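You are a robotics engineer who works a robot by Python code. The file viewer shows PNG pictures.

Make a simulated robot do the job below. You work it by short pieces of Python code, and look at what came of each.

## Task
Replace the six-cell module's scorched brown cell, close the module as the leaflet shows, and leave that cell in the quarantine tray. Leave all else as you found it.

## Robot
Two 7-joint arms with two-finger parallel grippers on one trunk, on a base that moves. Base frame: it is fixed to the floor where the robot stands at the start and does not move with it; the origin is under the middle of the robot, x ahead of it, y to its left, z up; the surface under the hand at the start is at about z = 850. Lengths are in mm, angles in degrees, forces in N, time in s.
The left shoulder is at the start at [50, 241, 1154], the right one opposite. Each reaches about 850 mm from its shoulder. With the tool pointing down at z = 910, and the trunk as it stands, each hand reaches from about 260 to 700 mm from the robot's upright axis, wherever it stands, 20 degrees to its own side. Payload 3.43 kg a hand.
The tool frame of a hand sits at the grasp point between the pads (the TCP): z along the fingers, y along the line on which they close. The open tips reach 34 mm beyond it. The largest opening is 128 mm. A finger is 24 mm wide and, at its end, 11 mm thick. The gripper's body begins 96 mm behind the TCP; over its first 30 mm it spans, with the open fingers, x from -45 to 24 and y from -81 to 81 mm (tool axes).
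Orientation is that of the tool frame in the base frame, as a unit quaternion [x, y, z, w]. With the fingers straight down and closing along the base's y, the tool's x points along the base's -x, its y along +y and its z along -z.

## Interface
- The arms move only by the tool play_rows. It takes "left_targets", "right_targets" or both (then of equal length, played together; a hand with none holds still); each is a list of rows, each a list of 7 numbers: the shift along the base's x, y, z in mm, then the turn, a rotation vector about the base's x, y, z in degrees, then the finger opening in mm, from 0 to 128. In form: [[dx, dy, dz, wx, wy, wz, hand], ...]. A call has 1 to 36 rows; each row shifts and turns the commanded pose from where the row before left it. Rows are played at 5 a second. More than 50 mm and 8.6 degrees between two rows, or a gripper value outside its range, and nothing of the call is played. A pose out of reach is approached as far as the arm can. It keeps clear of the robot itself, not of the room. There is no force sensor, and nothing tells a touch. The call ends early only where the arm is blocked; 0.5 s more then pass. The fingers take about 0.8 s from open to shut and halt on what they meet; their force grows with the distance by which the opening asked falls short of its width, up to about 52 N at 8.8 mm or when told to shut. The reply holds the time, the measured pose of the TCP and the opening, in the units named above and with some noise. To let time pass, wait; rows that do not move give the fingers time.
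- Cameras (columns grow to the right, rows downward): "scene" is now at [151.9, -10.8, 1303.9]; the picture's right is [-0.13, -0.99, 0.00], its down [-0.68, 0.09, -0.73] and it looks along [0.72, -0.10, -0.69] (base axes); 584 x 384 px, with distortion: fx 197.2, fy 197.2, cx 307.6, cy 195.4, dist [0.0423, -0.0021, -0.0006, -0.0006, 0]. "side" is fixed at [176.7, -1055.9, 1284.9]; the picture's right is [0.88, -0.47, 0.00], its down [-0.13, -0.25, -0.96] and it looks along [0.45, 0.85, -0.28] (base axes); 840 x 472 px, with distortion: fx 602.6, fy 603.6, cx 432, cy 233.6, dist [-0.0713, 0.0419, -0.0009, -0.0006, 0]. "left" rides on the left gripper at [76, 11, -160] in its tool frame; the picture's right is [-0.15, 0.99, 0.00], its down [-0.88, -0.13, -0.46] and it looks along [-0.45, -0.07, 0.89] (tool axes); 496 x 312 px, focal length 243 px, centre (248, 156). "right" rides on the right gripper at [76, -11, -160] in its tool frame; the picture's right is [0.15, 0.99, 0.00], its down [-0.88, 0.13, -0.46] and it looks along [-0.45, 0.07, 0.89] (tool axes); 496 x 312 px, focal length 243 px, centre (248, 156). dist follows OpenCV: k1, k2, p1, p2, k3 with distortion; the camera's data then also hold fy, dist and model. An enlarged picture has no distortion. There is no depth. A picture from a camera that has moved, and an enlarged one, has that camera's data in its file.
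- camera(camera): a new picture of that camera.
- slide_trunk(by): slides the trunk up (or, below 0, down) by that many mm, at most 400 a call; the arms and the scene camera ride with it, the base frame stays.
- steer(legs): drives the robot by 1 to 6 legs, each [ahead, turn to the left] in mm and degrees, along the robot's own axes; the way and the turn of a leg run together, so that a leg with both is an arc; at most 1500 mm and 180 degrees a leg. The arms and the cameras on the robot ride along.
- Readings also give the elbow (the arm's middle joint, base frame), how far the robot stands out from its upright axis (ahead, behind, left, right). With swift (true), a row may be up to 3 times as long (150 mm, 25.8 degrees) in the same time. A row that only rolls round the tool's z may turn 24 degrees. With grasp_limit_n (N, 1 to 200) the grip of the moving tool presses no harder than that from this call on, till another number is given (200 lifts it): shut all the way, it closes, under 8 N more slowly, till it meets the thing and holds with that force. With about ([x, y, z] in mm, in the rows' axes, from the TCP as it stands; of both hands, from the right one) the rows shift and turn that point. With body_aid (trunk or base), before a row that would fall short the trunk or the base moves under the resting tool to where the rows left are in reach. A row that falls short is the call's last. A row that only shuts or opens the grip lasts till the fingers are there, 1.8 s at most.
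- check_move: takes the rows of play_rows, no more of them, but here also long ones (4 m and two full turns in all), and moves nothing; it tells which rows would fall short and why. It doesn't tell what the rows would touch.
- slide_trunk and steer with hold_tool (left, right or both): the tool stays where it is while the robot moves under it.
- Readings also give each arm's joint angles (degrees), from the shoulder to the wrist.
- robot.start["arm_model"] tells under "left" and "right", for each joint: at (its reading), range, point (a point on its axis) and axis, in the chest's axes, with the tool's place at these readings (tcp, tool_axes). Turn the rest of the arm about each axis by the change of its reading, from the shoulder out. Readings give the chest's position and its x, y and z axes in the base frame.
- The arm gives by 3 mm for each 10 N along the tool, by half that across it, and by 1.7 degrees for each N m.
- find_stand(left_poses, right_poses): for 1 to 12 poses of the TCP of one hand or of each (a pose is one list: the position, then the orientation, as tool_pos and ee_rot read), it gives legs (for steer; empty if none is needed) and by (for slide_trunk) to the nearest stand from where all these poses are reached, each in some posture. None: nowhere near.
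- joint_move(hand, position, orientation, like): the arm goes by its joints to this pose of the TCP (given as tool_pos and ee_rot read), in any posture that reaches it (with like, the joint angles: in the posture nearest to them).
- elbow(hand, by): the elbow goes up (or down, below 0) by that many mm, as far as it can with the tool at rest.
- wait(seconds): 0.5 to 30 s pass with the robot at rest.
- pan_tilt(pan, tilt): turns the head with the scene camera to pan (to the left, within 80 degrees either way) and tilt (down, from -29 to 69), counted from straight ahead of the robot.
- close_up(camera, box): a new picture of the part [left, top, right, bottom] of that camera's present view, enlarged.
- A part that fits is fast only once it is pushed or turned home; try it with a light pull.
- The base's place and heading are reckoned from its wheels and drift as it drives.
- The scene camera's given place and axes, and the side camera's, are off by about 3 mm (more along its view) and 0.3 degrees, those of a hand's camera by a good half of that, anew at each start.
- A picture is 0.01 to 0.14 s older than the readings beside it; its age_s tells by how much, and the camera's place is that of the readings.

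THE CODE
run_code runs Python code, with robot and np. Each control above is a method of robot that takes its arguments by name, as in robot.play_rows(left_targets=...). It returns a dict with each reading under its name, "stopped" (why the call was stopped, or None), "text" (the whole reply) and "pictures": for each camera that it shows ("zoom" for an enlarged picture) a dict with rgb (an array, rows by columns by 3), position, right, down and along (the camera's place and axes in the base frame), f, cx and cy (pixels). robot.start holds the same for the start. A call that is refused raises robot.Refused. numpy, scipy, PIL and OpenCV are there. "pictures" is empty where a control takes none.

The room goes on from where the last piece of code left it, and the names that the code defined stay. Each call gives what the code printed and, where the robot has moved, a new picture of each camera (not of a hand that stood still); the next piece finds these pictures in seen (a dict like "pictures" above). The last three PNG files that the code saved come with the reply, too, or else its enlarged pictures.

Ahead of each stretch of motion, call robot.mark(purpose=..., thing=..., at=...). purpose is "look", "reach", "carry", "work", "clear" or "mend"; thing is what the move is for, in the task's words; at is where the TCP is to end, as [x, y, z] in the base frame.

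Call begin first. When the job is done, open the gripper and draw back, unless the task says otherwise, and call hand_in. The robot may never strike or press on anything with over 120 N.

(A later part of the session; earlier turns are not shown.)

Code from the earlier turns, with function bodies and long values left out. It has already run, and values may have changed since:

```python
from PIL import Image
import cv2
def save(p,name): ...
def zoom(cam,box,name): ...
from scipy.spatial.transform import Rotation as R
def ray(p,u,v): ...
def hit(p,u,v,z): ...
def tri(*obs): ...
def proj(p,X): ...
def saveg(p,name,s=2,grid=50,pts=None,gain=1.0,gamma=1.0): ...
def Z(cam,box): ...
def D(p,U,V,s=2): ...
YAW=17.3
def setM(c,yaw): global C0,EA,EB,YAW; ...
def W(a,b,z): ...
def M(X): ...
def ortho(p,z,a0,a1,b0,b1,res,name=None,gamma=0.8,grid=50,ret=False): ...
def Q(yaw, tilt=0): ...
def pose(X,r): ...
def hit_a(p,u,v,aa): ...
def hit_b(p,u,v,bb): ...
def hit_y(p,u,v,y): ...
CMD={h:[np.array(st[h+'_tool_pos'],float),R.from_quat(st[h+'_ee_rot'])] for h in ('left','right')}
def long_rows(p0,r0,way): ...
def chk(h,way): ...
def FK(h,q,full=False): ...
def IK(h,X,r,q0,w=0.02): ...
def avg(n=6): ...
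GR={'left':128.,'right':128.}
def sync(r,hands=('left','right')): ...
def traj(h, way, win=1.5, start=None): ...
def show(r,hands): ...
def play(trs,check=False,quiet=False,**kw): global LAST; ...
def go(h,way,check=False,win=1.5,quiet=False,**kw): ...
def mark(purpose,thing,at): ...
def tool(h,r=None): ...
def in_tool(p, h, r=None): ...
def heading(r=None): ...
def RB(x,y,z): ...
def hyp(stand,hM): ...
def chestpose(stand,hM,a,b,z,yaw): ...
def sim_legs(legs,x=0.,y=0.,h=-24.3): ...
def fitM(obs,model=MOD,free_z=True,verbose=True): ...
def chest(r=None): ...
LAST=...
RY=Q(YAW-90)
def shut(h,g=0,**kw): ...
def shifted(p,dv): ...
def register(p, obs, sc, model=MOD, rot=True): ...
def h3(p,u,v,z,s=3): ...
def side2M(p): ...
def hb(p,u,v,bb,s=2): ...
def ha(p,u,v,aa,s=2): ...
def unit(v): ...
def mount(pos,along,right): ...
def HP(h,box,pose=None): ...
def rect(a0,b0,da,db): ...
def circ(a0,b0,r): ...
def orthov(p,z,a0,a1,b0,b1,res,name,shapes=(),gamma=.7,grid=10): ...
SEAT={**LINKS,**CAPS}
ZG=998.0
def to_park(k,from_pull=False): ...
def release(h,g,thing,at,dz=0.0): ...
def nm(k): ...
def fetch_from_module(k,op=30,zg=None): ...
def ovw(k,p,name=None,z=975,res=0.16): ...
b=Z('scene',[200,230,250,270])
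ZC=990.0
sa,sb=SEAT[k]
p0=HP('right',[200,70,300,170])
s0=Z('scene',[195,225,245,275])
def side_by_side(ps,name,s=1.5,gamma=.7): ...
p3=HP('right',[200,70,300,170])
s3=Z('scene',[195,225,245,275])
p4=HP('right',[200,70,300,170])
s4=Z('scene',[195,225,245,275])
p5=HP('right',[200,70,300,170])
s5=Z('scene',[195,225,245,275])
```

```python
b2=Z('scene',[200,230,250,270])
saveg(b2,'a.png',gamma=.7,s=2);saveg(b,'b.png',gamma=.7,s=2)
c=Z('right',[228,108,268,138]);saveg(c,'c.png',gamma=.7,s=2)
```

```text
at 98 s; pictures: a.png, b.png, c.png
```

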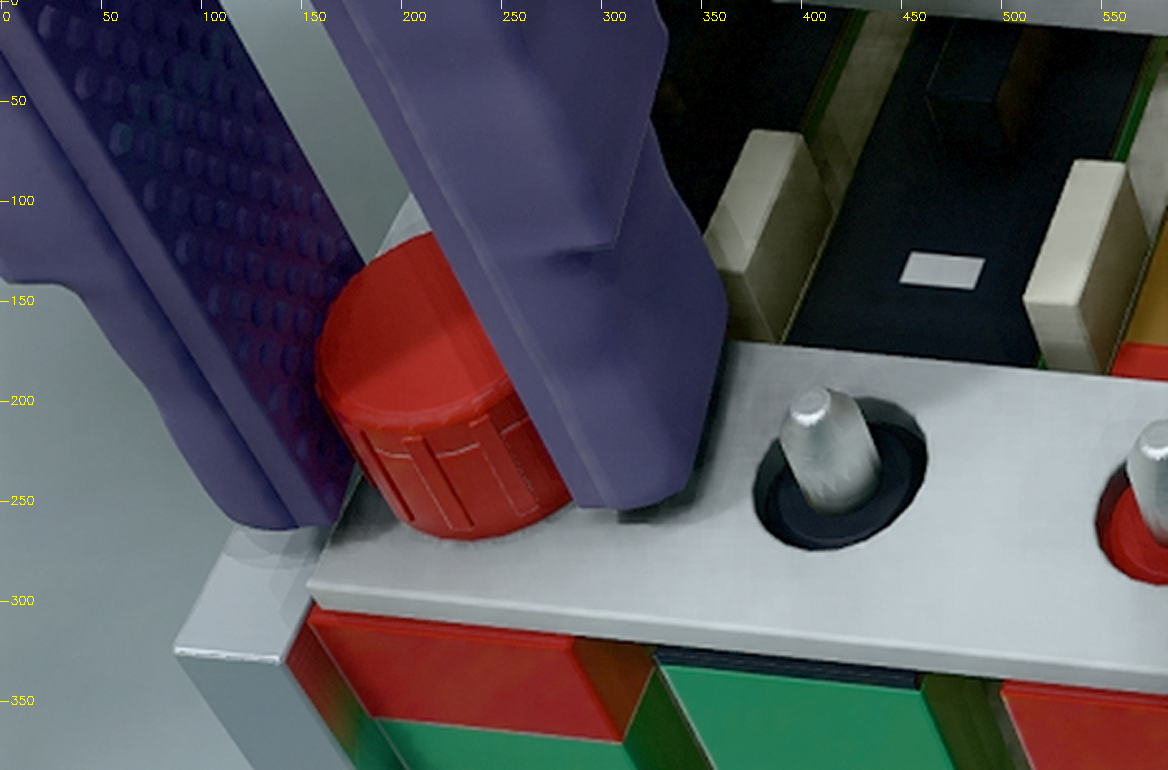

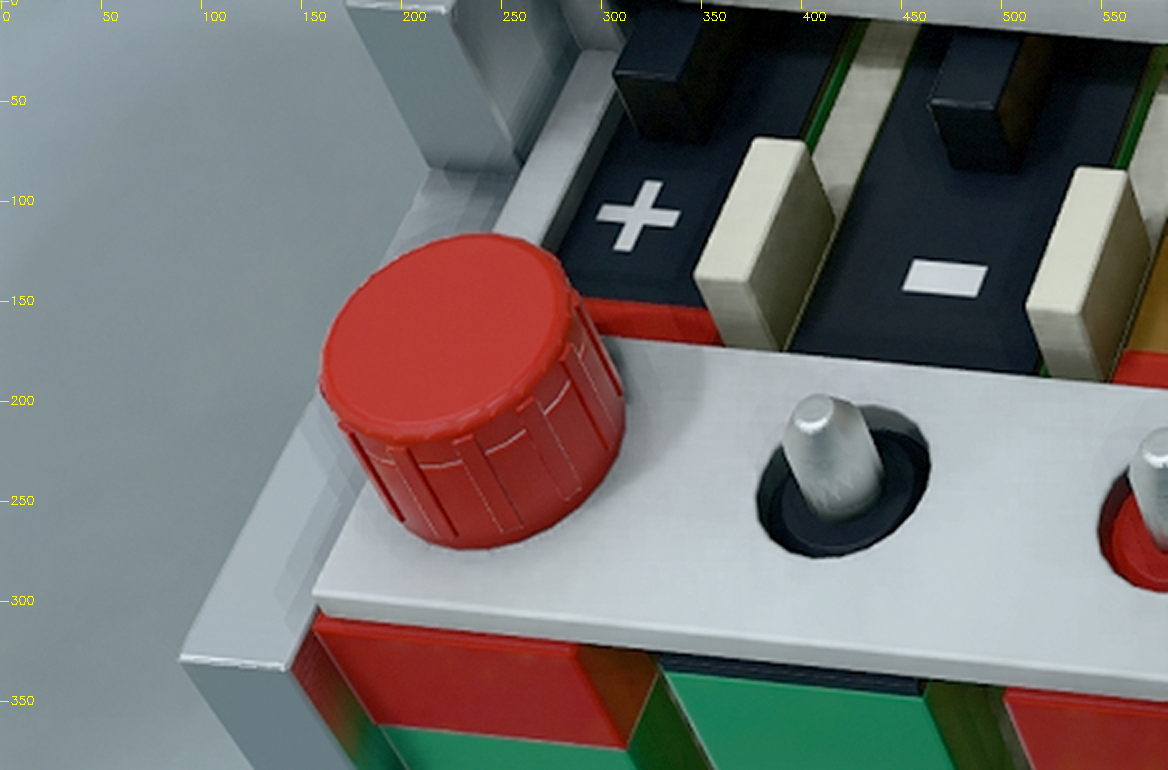

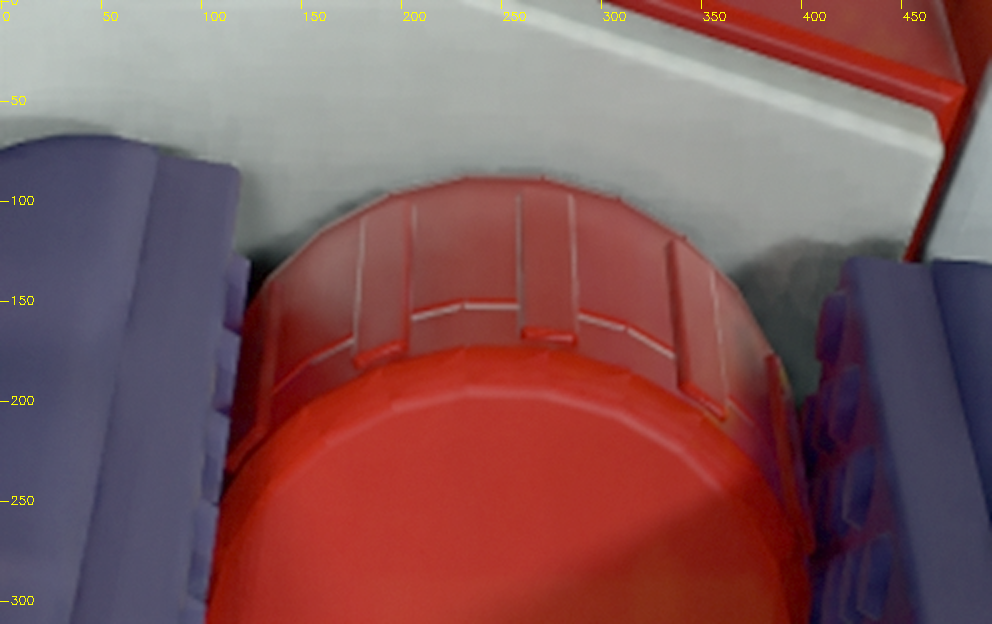

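```python
def roll(h,deg,g=None,dz=0.0,step=22.0,**kw):
    # pure rolls about the vertical (may be 24 degrees a row); dz is done in a row of its own before
    tr=[];p,r=CMD[h];g0=GR[h];g=g0 if g is None else g
    if dz: p=p+np.array([0,0,dz]);tr.append((p,r,g))
    n=int(np.ceil(abs(deg)/step))
    ax=r.apply([0,0,-1.0])
    for i in range(1,n+1): tr.append((p,R.from_rotvec(ax*np.radians(deg*i/n))*r,g))
    return play({h:tr},**kw)
mark('work','red terminal cap',W(sa,sb,ZG))
go('right',[(W(sa-0.3,sb,ZC+1),None,29,8,1)],win=0,quiet=True)
go('right',[(W(sa-0.3,sb,ZG-0.5),None,33,8)],win=0.5,quiet=True)
roll('right',-220,33)
shut('right')
p6=HP('right',[200,70,300,170]);s6=Z('scene',[195,225,245,275])
roll('right',100,dz=4)
p7=HP('right',[200,70,300,170]);s7=Z('scene',[195,225,245,275])
side_by_side([p6,p7],'a.png',1.8);side_by_side([s6,s7],'b.png',1.6)
```

```text
t 102.9 right M [-54.75  88.86 998.3 ] err(a,b,z) [ 0.55 -0.39  0.8 ] rot(a,b,z) [ 0.2   0.17 -0.13] w 33.5 q [ 116.  -13. -105.   74.  -59.   79.  124.] trunk 1154.6 stopped None
t 103.6 right M [-54.64  88.52 997.3 ] err(a,b,z) [ 0.66 -0.73 -0.2 ] rot(a,b,z) [-0.08  0.41 -0.24] w 22.7 q [ 116.  -12. -105.   74.  -59.   79.  124.] trunk 1154.6 stopped None
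t 105.4 right M [-54.99  88.41 997.4 ] err(a,b,z) [ 0.31 -0.84 -4.1 ] rot(a,b,z) [-0.46  0.15  0.16] w 22.7 q [108. -12. -96.  74. -70.  86.  27.] trunk 1154.7 stopped None
at 105 s; pictures: scene, right, side, a.png, b.png
```

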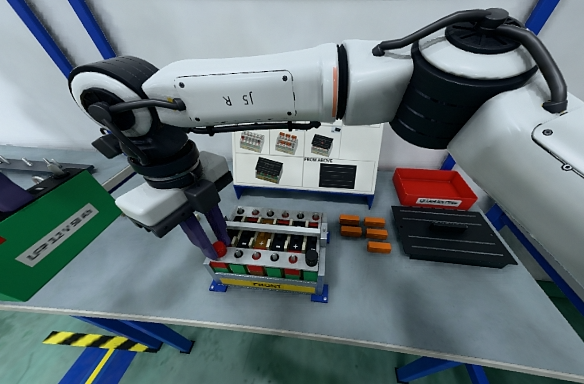

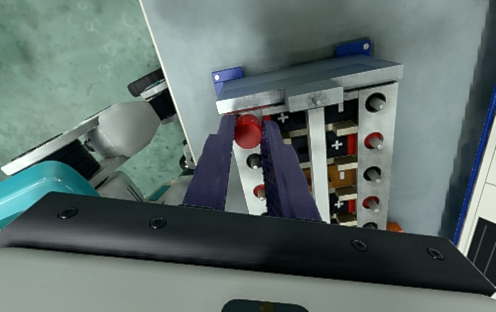

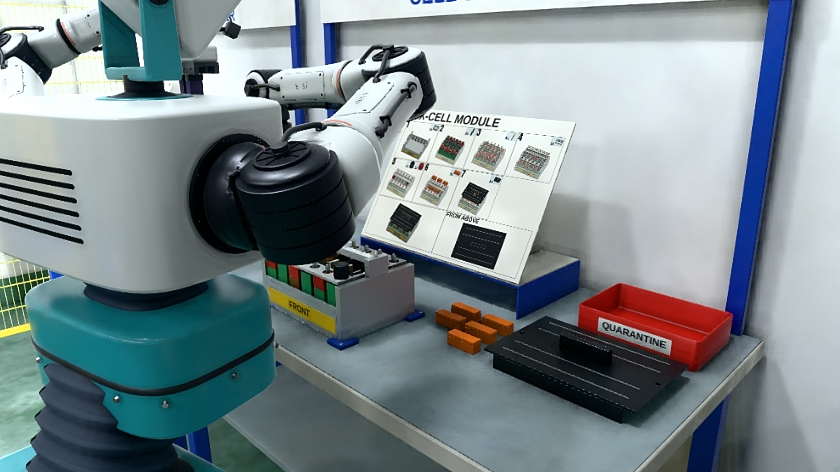

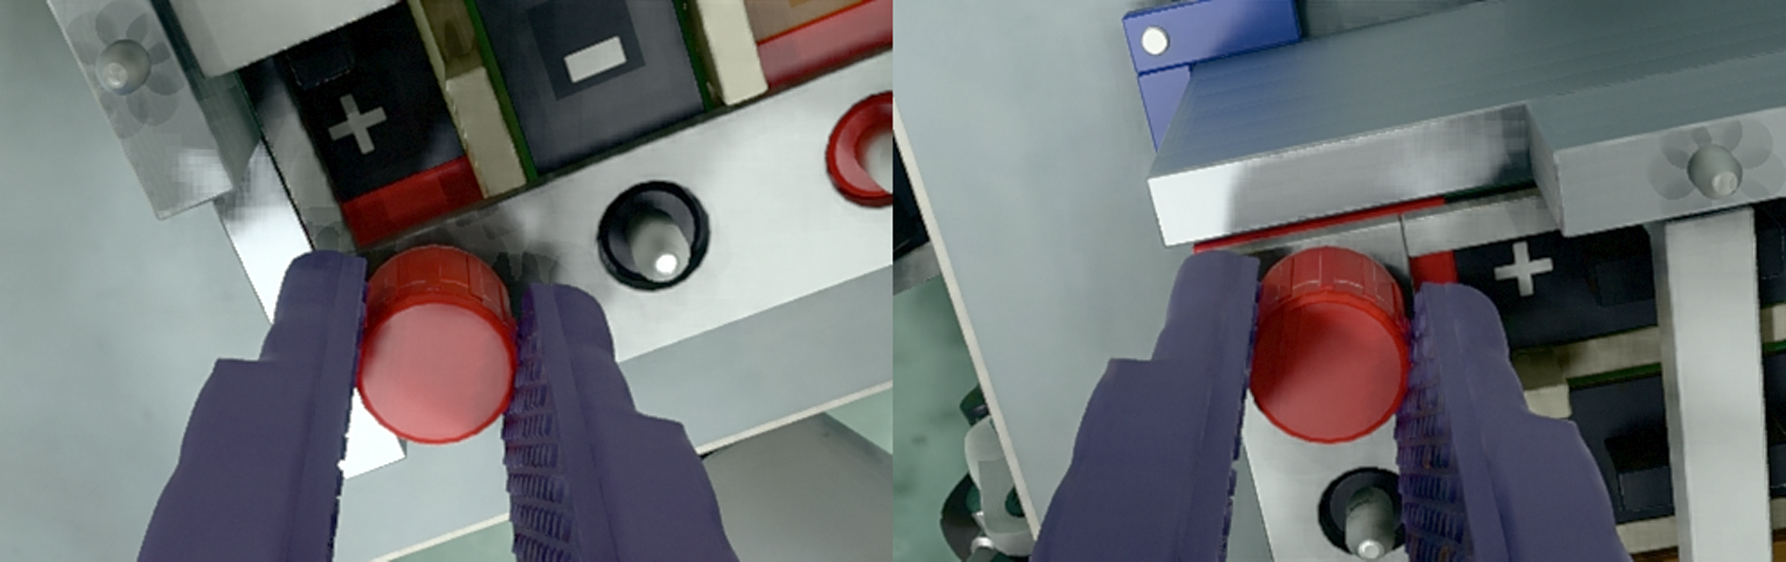

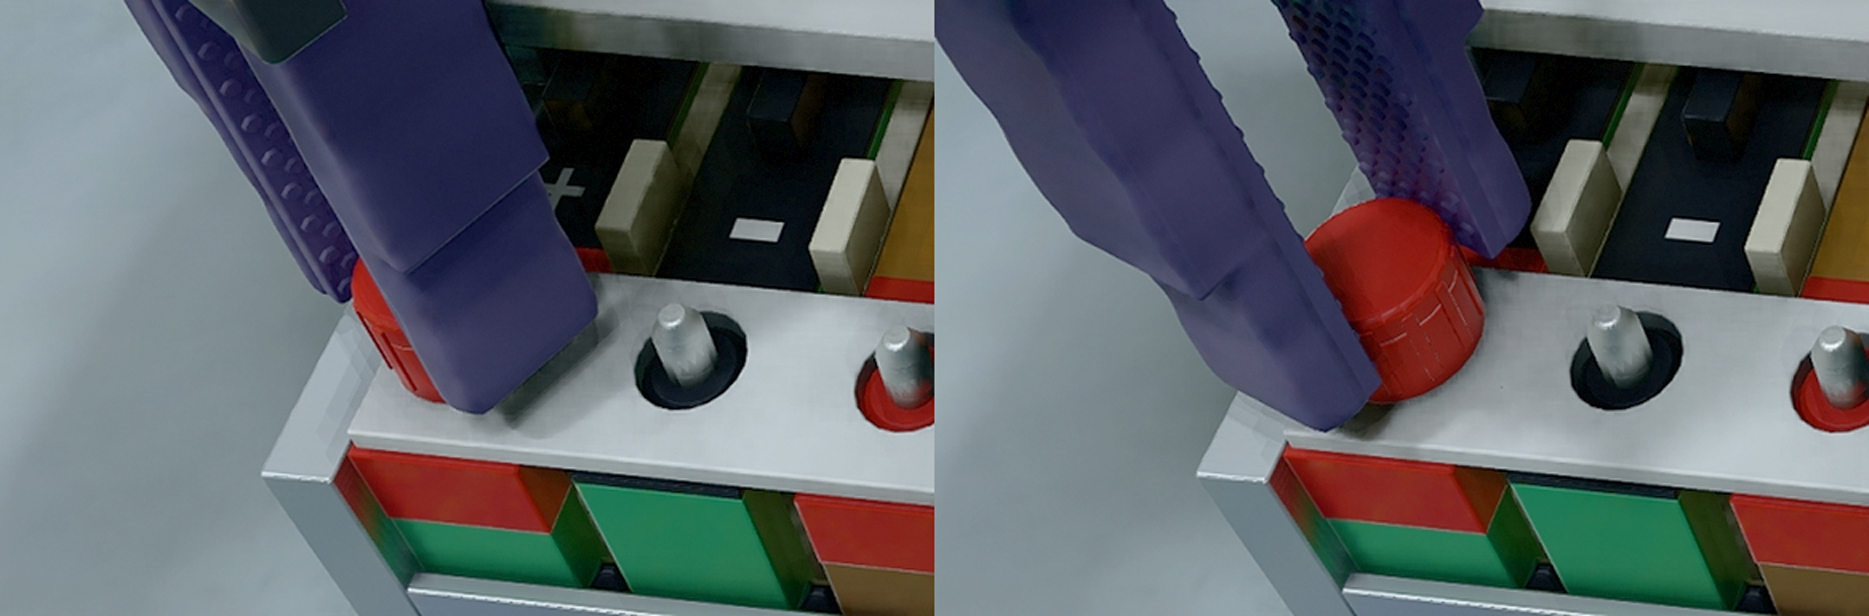

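```python
b3=Z('scene',[200,230,250,270])
g0=cv2.cvtColor(np.asarray(b['rgb']),cv2.COLOR_RGB2GRAY).astype('float32');g1=cv2.cvtColor(np.asarray(b3['rgb']),cv2.COLOR_RGB2GRAY).astype('float32')
mask=np.zeros(g0.shape,'uint8');mask[170:350,330:580]=1;mask[300:370,80:330]=1
wm=np.eye(2,3,dtype='float32');wm[1,2]=-4
cc,wm=cv2.findTransformECC(g0,g1,wm,cv2.MOTION_AFFINE,(3,200,1e-6),mask,5);print(cc,wm)
al=cv2.warpAffine(np.asarray(b3['rgb']),wm,g0.shape[::-1],flags=cv2.INTER_CUBIC|cv2.WARP_INVERSE_MAP)
def redness(im): im=im.astype(float);return im[...,0]-im[...,1]
A0=np.asarray(b['rgb'])
m0=(redness(A0)>40).astype('uint8');cs,_=cv2.findContours(cv2.resize(m0*255,None,fx=4,fy=4,interpolation=cv2.INTER_CUBIC)//128,cv2.RETR_EXTERNAL,cv2.CHAIN_APPROX_NONE)
o0=cv2.resize(A0,None,fx=4,fy=4,interpolation=cv2.INTER_CUBIC);o1=cv2.resize(al,None,fx=4,fy=4,interpolation=cv2.INTER_CUBIC)
cv2.drawContours(o0,cs,-1,(0,255,255),1);cv2.drawContours(o1,cs,-1,(0,255,255),1)
Image.fromarray(np.hstack([o0[400:1350,550:1400],o1[400:1350,550:1400]])).save('a.png')
print(proj(b,W(-55,89.3,975))-proj(b,W(-55,89.3,974)))
```

```text
0.9626651222800695 [[ 1.01  0.   -5.77]
 [ 0.    1.   -9.15]]
[[-1.56 -2.76]]
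at 105 s; pictures: a.png
```

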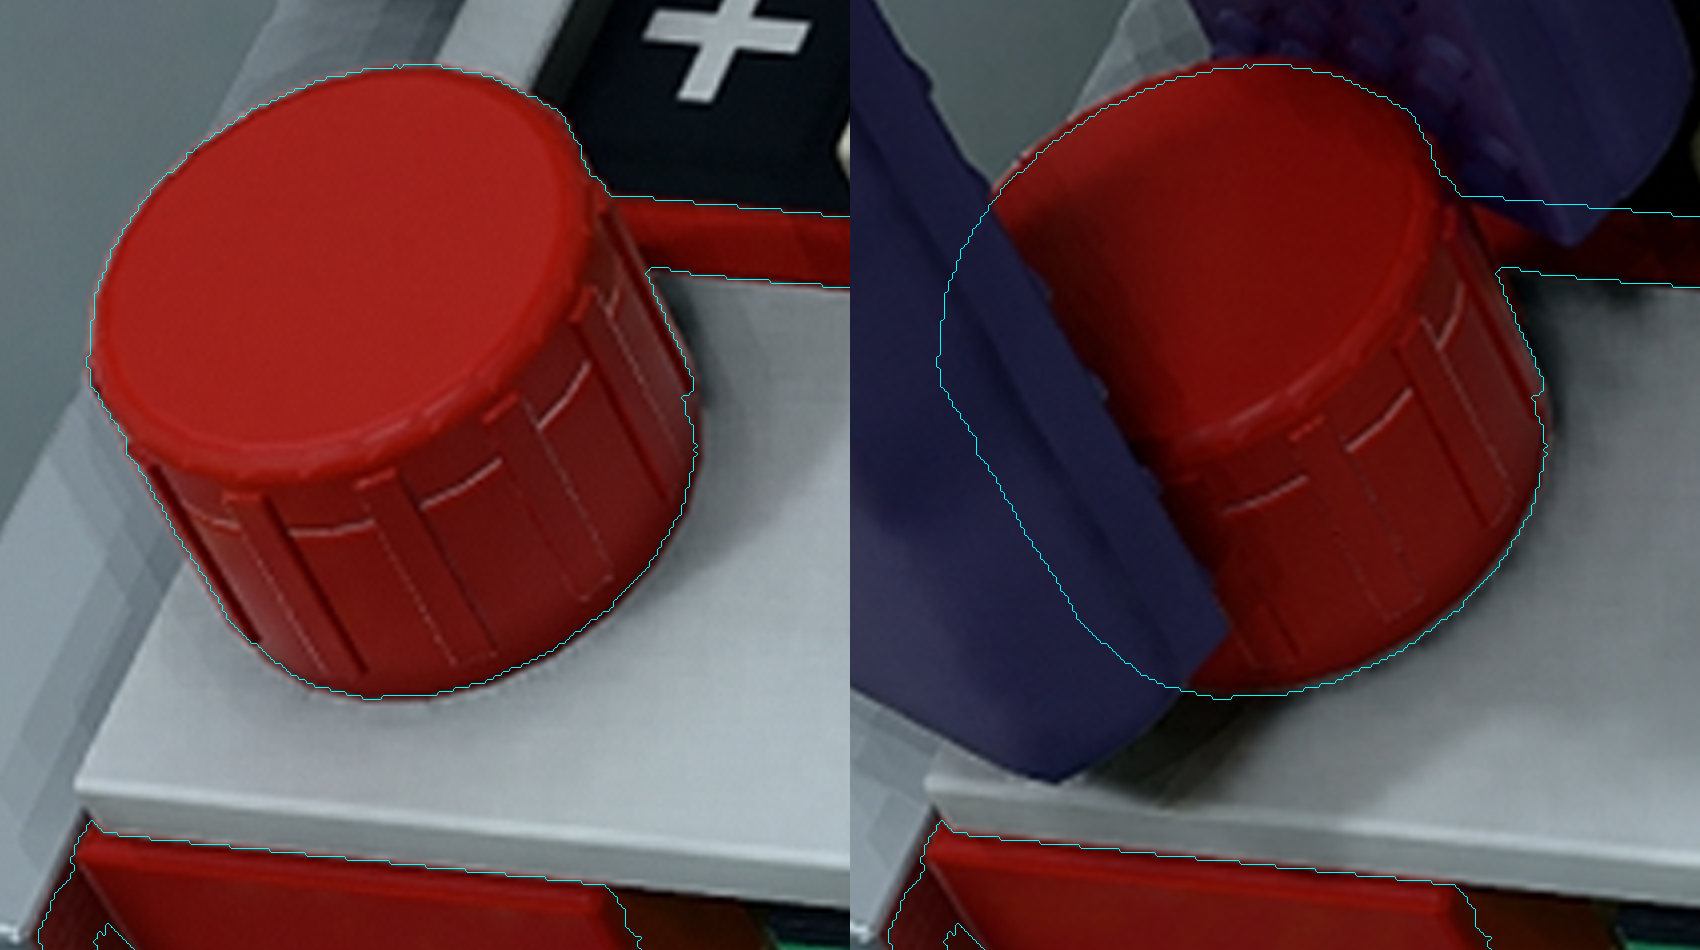

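```python
TURN=200
for d in (95,88):
    r=roll('right',d);TURN+=d
    ez=r['right_tool_pos'][2]-CMD['right'][0][2];print(TURN,ez)
    if ez>-1.5: break
p8=HP('right',[200,70,300,170]);s8=Z('scene',[195,225,245,275])
side_by_side([p6,p8],'a.png',1.8);side_by_side([s7,s8],'b.png',1.6)
```

```text
t 106.8 right M [-55.78  88.54 998.6 ] err(a,b,z) [-0.48 -0.71 -2.9 ] rot(a,b,z) [-0.13  0.39  0.48] w 22.6 q [102. -11. -89.  74. -77.  92. -66.] trunk 1154.7 stopped None
295 -2.8999999999999773
t 108.0 right M [-55.39  88.11 998.9 ] err(a,b,z) [-0.09 -1.14 -2.6 ] rot(a,b,z) [-0.52  0.24  0.16] w 22.7 q [  99.  -11.  -85.   74.  -82.   96. -154.] trunk 1154.7 stopped None
383 -2.6000000000000227
at 108 s; pictures: scene, right, side, a.png, b.png
```

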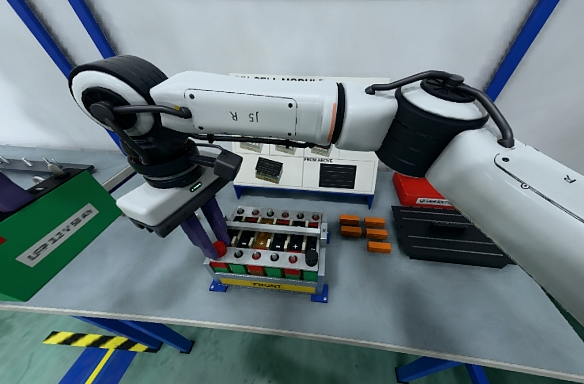

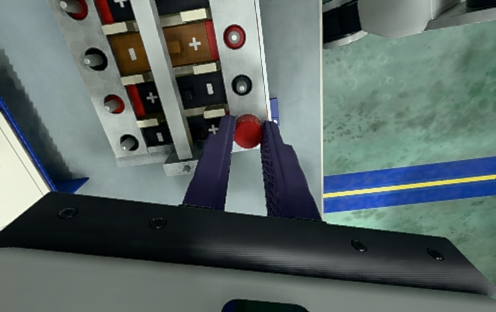

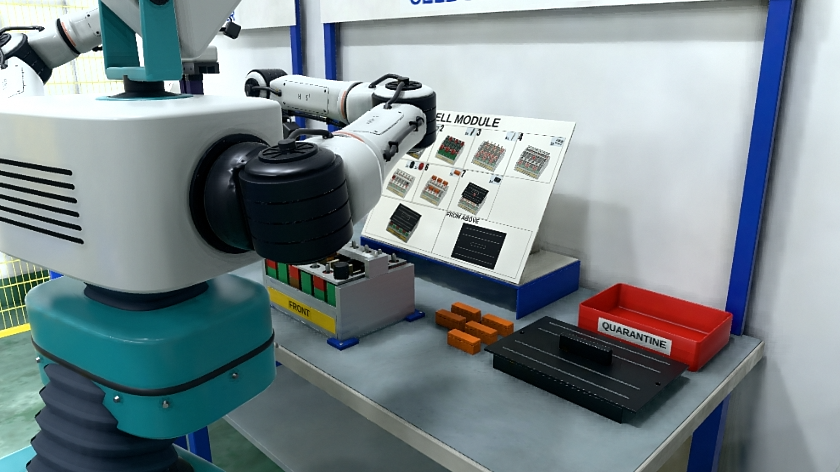

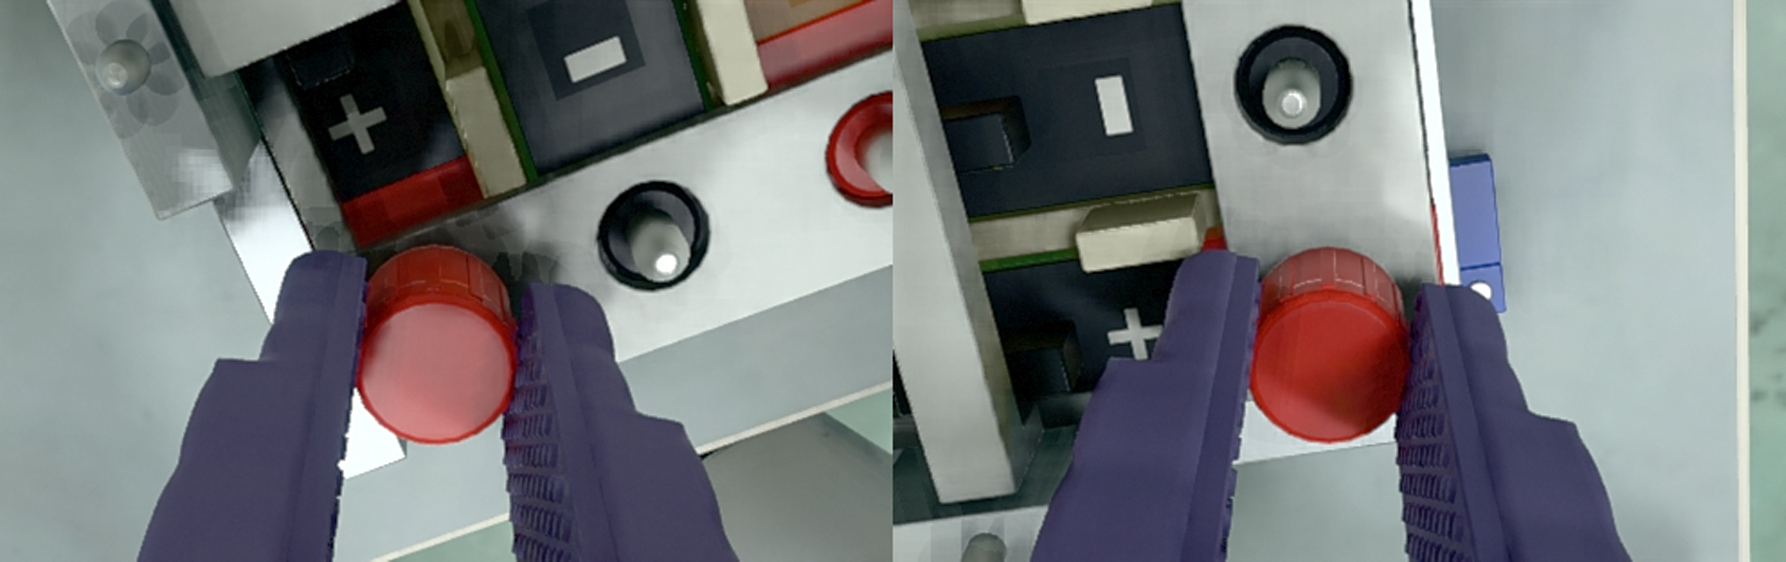

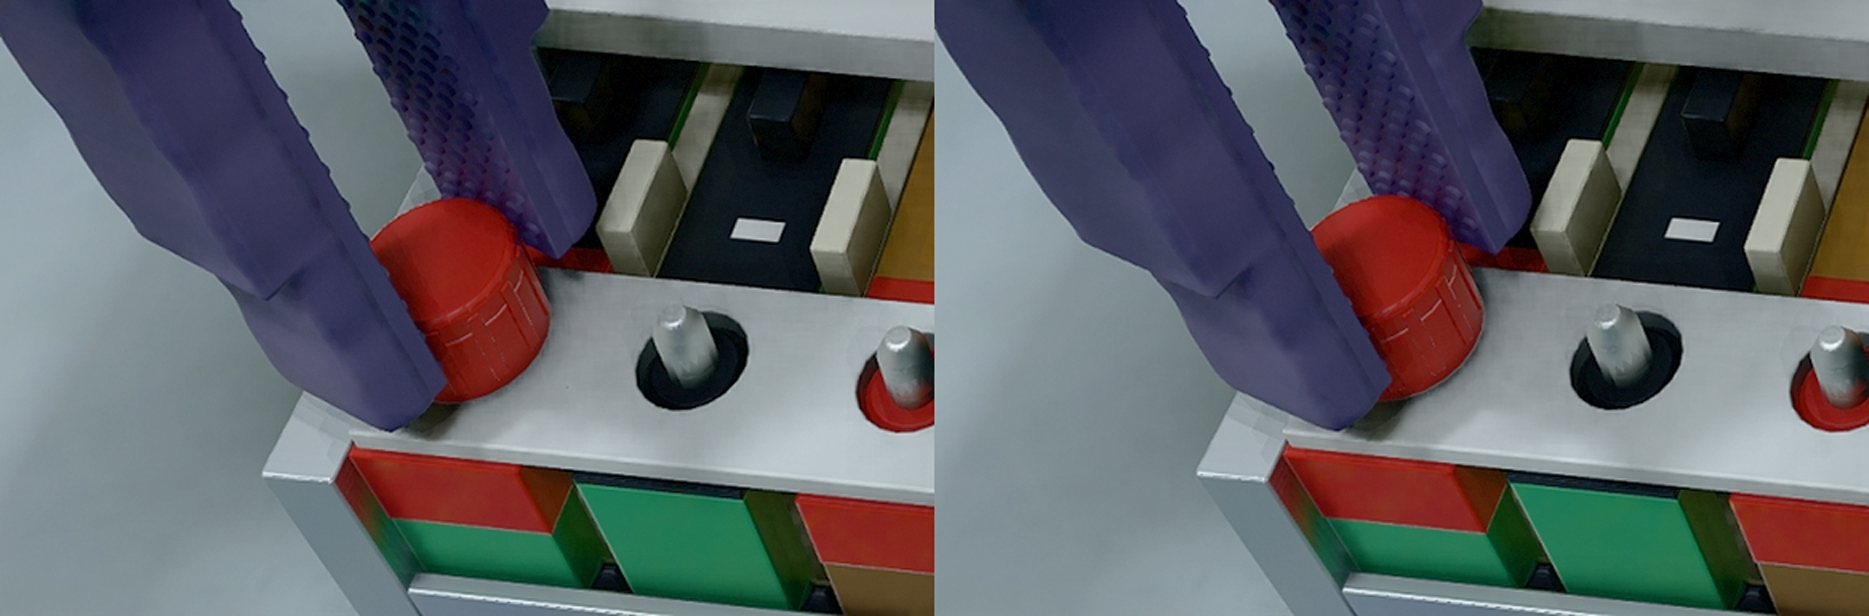

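```python
go('right',[(W(sa-0.3,sb-0.3,999.0),None,33,8,1)],win=0,quiet=True)
roll('right',-312,33)
r=shut('right');z0=r['right_tool_pos'][2]
first=True
for d in (104,104,104):
    r=roll('right',d,dz=4.5 if first else 0);TURN+=d;first=False
    ez=r['right_tool_pos'][2]-CMD['right'][0][2];print(TURN,ez,r['right_tool_pos'][2]-z0)
    if ez>-1.5: break
p8=HP('right',[200,70,300,170]);s9=Z('scene',[195,225,245,275])
side_by_side([p6,p8],'a.png',1.8);side_by_side([s8,s9],'b.png',1.6)
```

```text
t 113.2 right M [-55.33  90.08 997.9 ] err(a,b,z) [-0.03  1.13 -1.1 ] rot(a,b,z) [-0.07 -0.09 -0.31] w 33.6 q [ 119.  -14. -108.   74.  -55.   76.  152.] trunk 1155.2 stopped None
t 114.2 right M [-56.93  88.88 998.1 ] err(a,b,z) [-1.63 -0.07 -0.9 ] rot(a,b,z) [-0.27  0.21  0.09] w 22.3 q [ 119.  -14. -108.   74.  -55.   76.  151.] trunk 1155.2 stopped None
t 115.7 right M [-56.23  88.78 998.9 ] err(a,b,z) [-0.93 -0.17 -4.6 ] rot(a,b,z) [-0.61  0.08 -0.17] w 22.3 q [109. -12. -97.  74. -68.  86.  52.] trunk 1155.2 stopped None
487 -4.600000000000023 0.7999999999999545
t 117.2 right M [-54.83  87.53 998.3 ] err(a,b,z) [ 0.47 -1.42 -5.2 ] rot(a,b,z) [-0.15 -0.06  0.29] w 22.3 q [103. -11. -90.  75. -78.  92. -50.] trunk 1155.2 stopped None
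591 -5.2000000000000455 0.1999999999999318
t 118.5 right M [-54.98  89.87 999.8 ] err(a,b,z) [ 0.32  0.92 -3.7 ] rot(a,b,z) [-0.26 -0.01  0.16] w 22.3 q [  99.  -11.  -85.   74.  -82.   96. -154.] trunk 1155.2 stopped None
695 -3.7000000000000455 1.6999999999999318
at 119 s; pictures: scene, side, a.png, b.png
```

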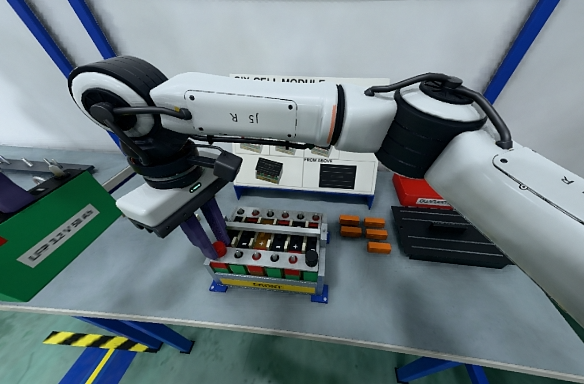

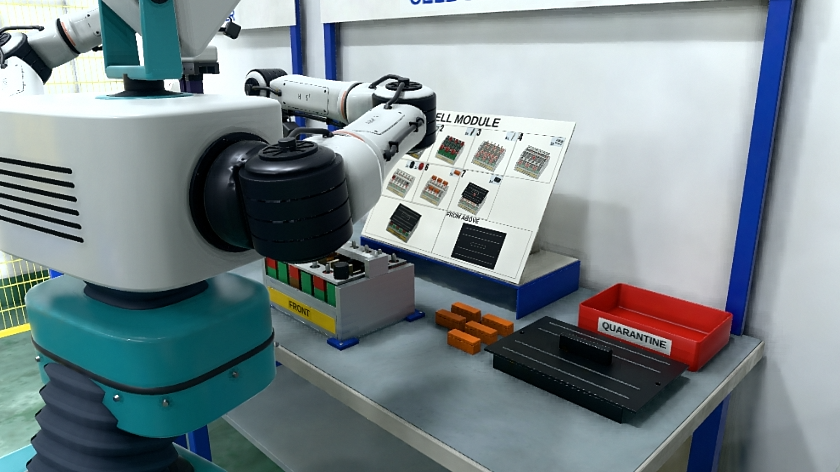

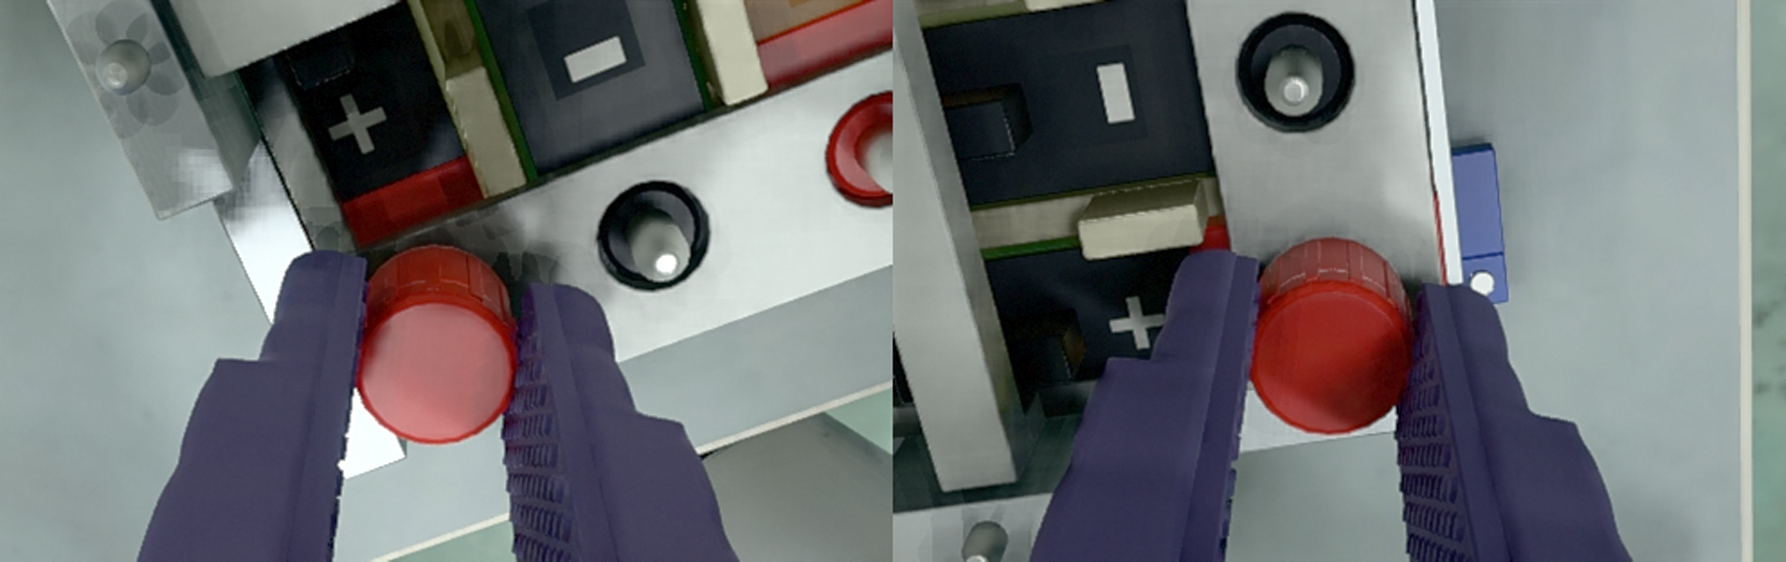

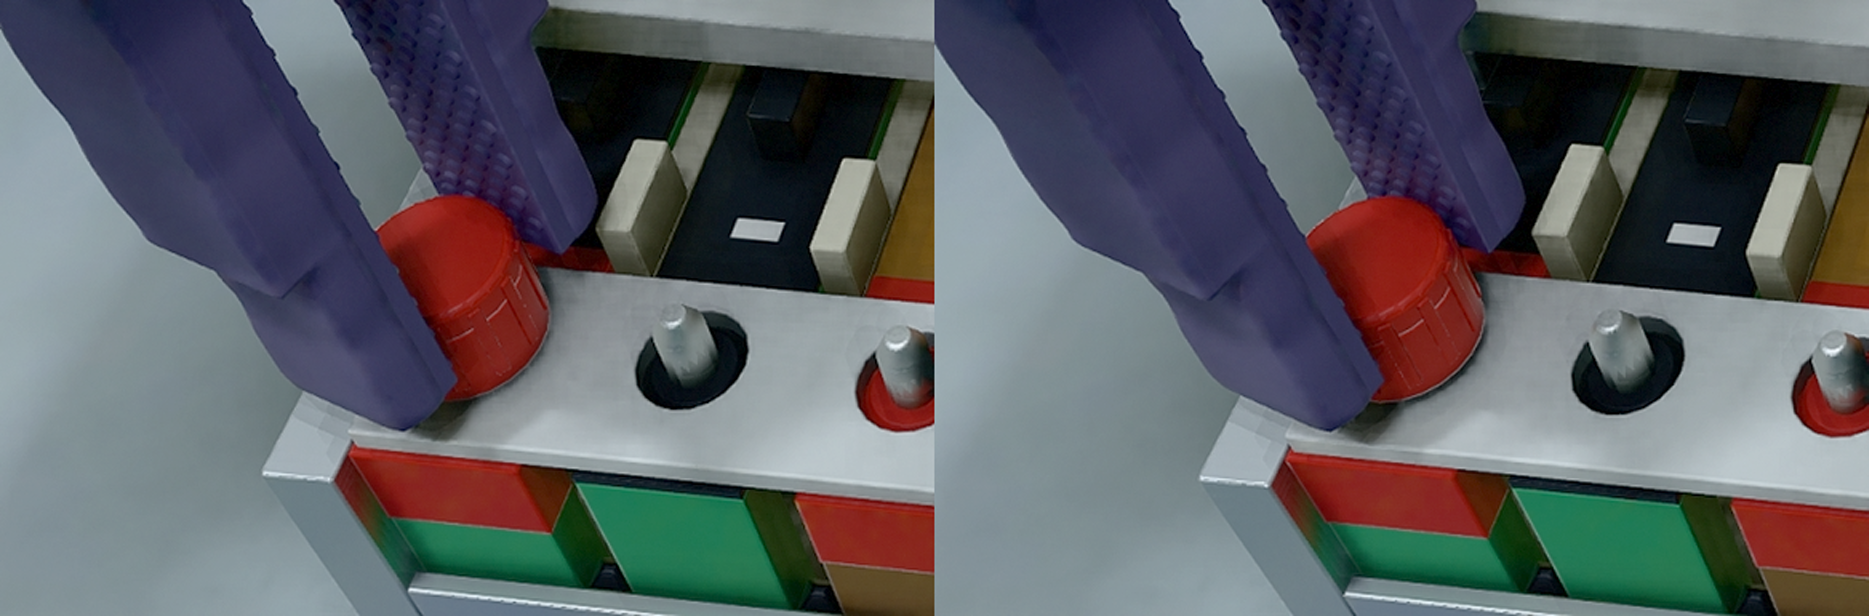

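```python
def stroke_off(k,zg,steps,back=312):
    global TURN
    sa,sb=SEAT[k]
    go('right',[(W(sa-0.3,sb-0.2,zg),None,33,8,1)],win=0,quiet=True)
    roll('right',-back,33,quiet=True)
    r=shut('right');first=True
    for d in steps:
        r=roll('right',d,dz=5 if first else 0);TURN+=d;first=False
        ez=r['right_tool_pos'][2]-CMD['right'][0][2];print(TURN,ez)
        if ez>-1.6: return True
    return False
print(stroke_off('red',1000.0,(66,82,82,82)))
p8=HP('right',[200,70,300,170]);s10=Z('scene',[195,225,245,275])
side_by_side([p6,p8],'a.png',1.8);side_by_side([s9,s10],'b.png',1.6)
```

```text
t 124.0 right M [ -56.79   90.09 1000.2 ] err(a,b,z) [-1.49  1.04  0.2 ] rot(a,b,z) [ 0.23  0.11 -0.02] w 22.5 q [ 118.  -13. -107.   74.  -56.   77.  152.] trunk 1155.9 stopped None
t 125.2 right M [-57.57  88.13 999.9 ] err(a,b,z) [-2.27 -0.92 -5.1 ] rot(a,b,z) [-0.32  0.26  0.3 ] w 22.5 q [ 112.  -12. -100.   74.  -65.   83.   89.] trunk 1155.9 stopped None
761 -5.100000000000023
t 126.4 right M [ -56.13   86.66 1000.2 ] err(a,b,z) [-0.83 -2.39 -4.8 ] rot(a,b,z) [-0.57  0.01  0.02] w 22.5 q [106. -11. -93.  74. -73.  89.   9.] trunk 1155.9 stopped None
843 -4.7999999999999545
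t 127.7 right M [ -53.72   88.46 1000.6 ] err(a,b,z) [ 1.58 -0.59 -4.4 ] rot(a,b,z) [-0.27 -0.17  0.22] w 22.5 q [102. -11. -88.  74. -79.  93. -72.] trunk 1155.9 stopped None
925 -4.399999999999977
t 128.8 right M [ -57.    89.  1000.8] err(a,b,z) [-1.7  -0.05 -4.2 ] rot(a,b,z) [-0.05 -0.16  0.  ] w 22.5 q [  99.  -11.  -84.   74.  -83.   96. -153.] trunk 1155.0 stopped None
1007 -4.2000000000000455
False
at 129 s; pictures: scene, side, a.png, b.png
```

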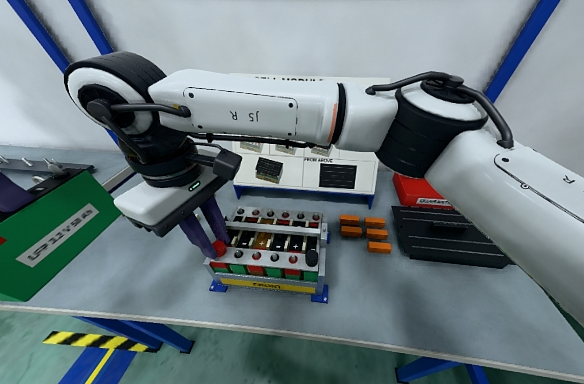

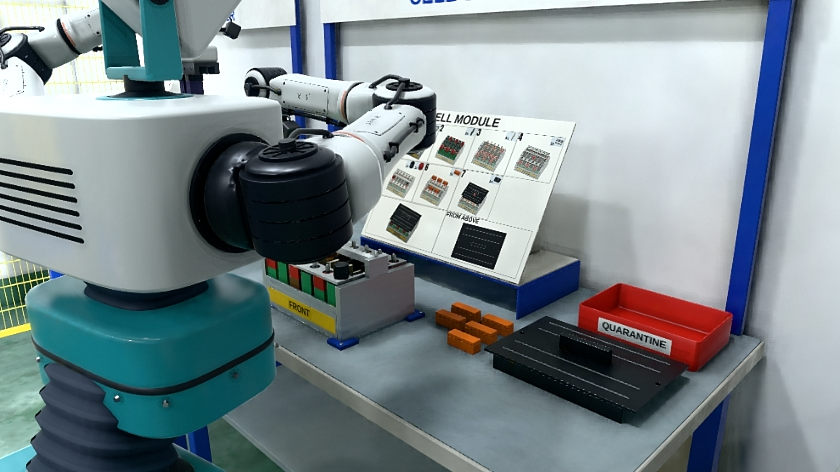

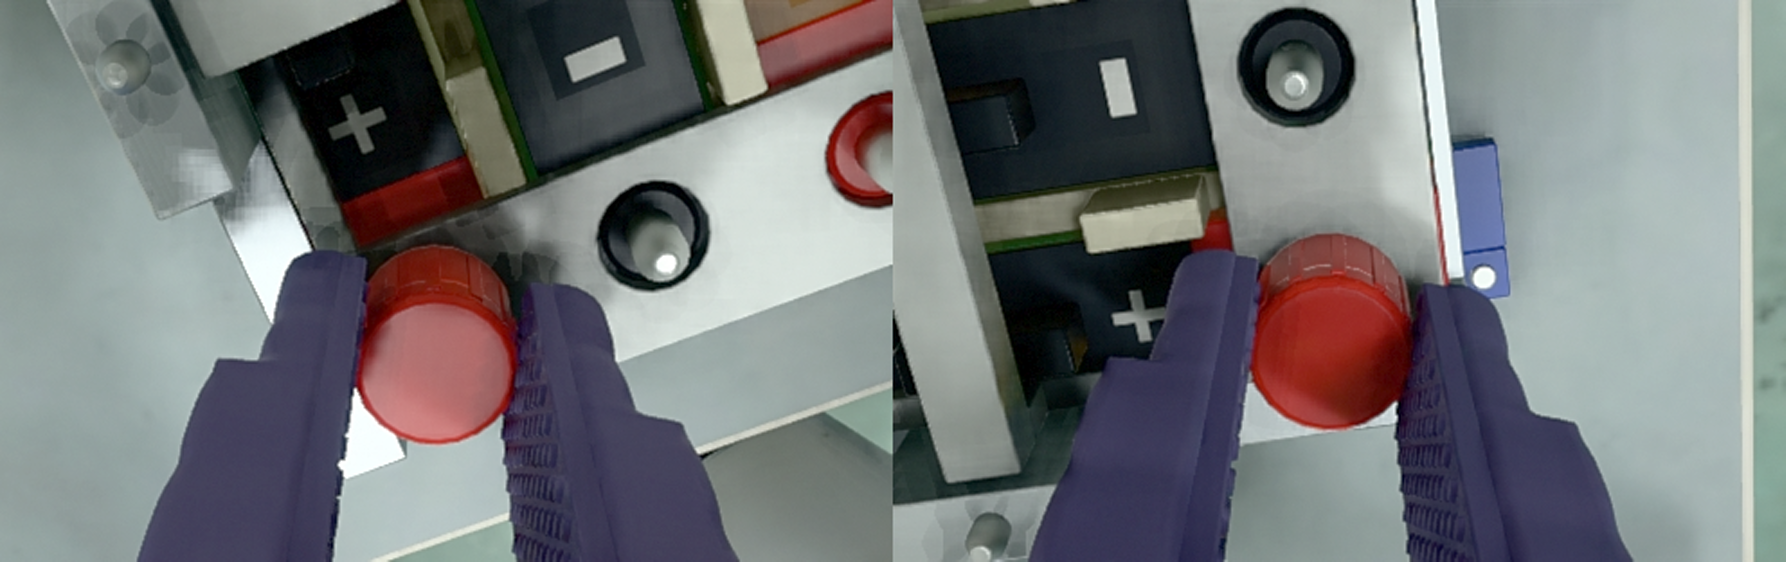

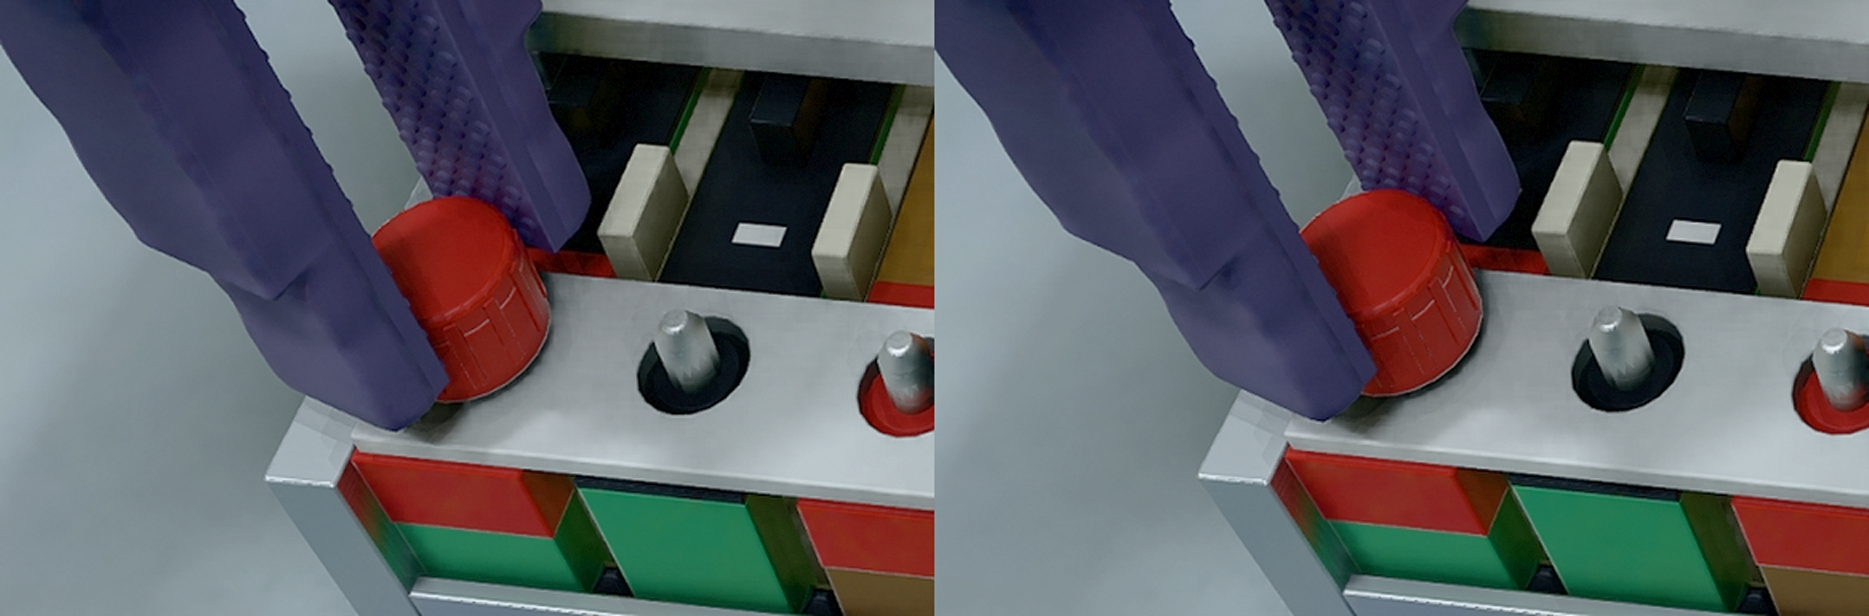

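```python
def stroke_off(k,zg,steps,back=312,off=(0.2,-0.9)):
    global TURN
    sa,sb=SEAT[k]
    go('right',[(W(sa+off[0],sb+off[1],zg),None,33,8,1)],win=0,quiet=True)
    roll('right',-back,33,quiet=True,step=23.5)
    r=shut('right');first=True
    for d in steps:
        r=roll('right',d,dz=5 if first else 0,step=23.5);TURN+=d;first=False
        ez=r['right_tool_pos'][2]-CMD['right'][0][2];print(TURN,ez)
        if ez>-1.6: return True
    return False
print(stroke_off('red',1001.0,(94,109,109)))
p8=HP('right',[200,70,300,170]);s11=Z('scene',[195,225,245,275])
side_by_side([p6,p8],'a.png',1.8);side_by_side([s10,s11],'b.png',1.6)
```

```text
t 133.8 right M [ -54.37   88.02 1001.5 ] err(a,b,z) [ 0.43 -0.33  0.5 ] rot(a,b,z) [-0.27  0.21 -0.27] w 22.3 q [ 117.  -13. -106.   74.  -57.   78.  152.] trunk 1154.9 stopped None
t 135.4 right M [ -53.84   87.34 1006.1 ] err(a,b,z) [ 0.96 -1.01  0.1 ] rot(a,b,z) [ 0.24 -0.08 -0.27] w 22.3 q [110. -11. -96.  74. -69.  86.  62.] trunk 1155.0 stopped None
1101 0.10000000000002274
True
at 135 s; pictures: scene, right, side, a.png, b.png
```

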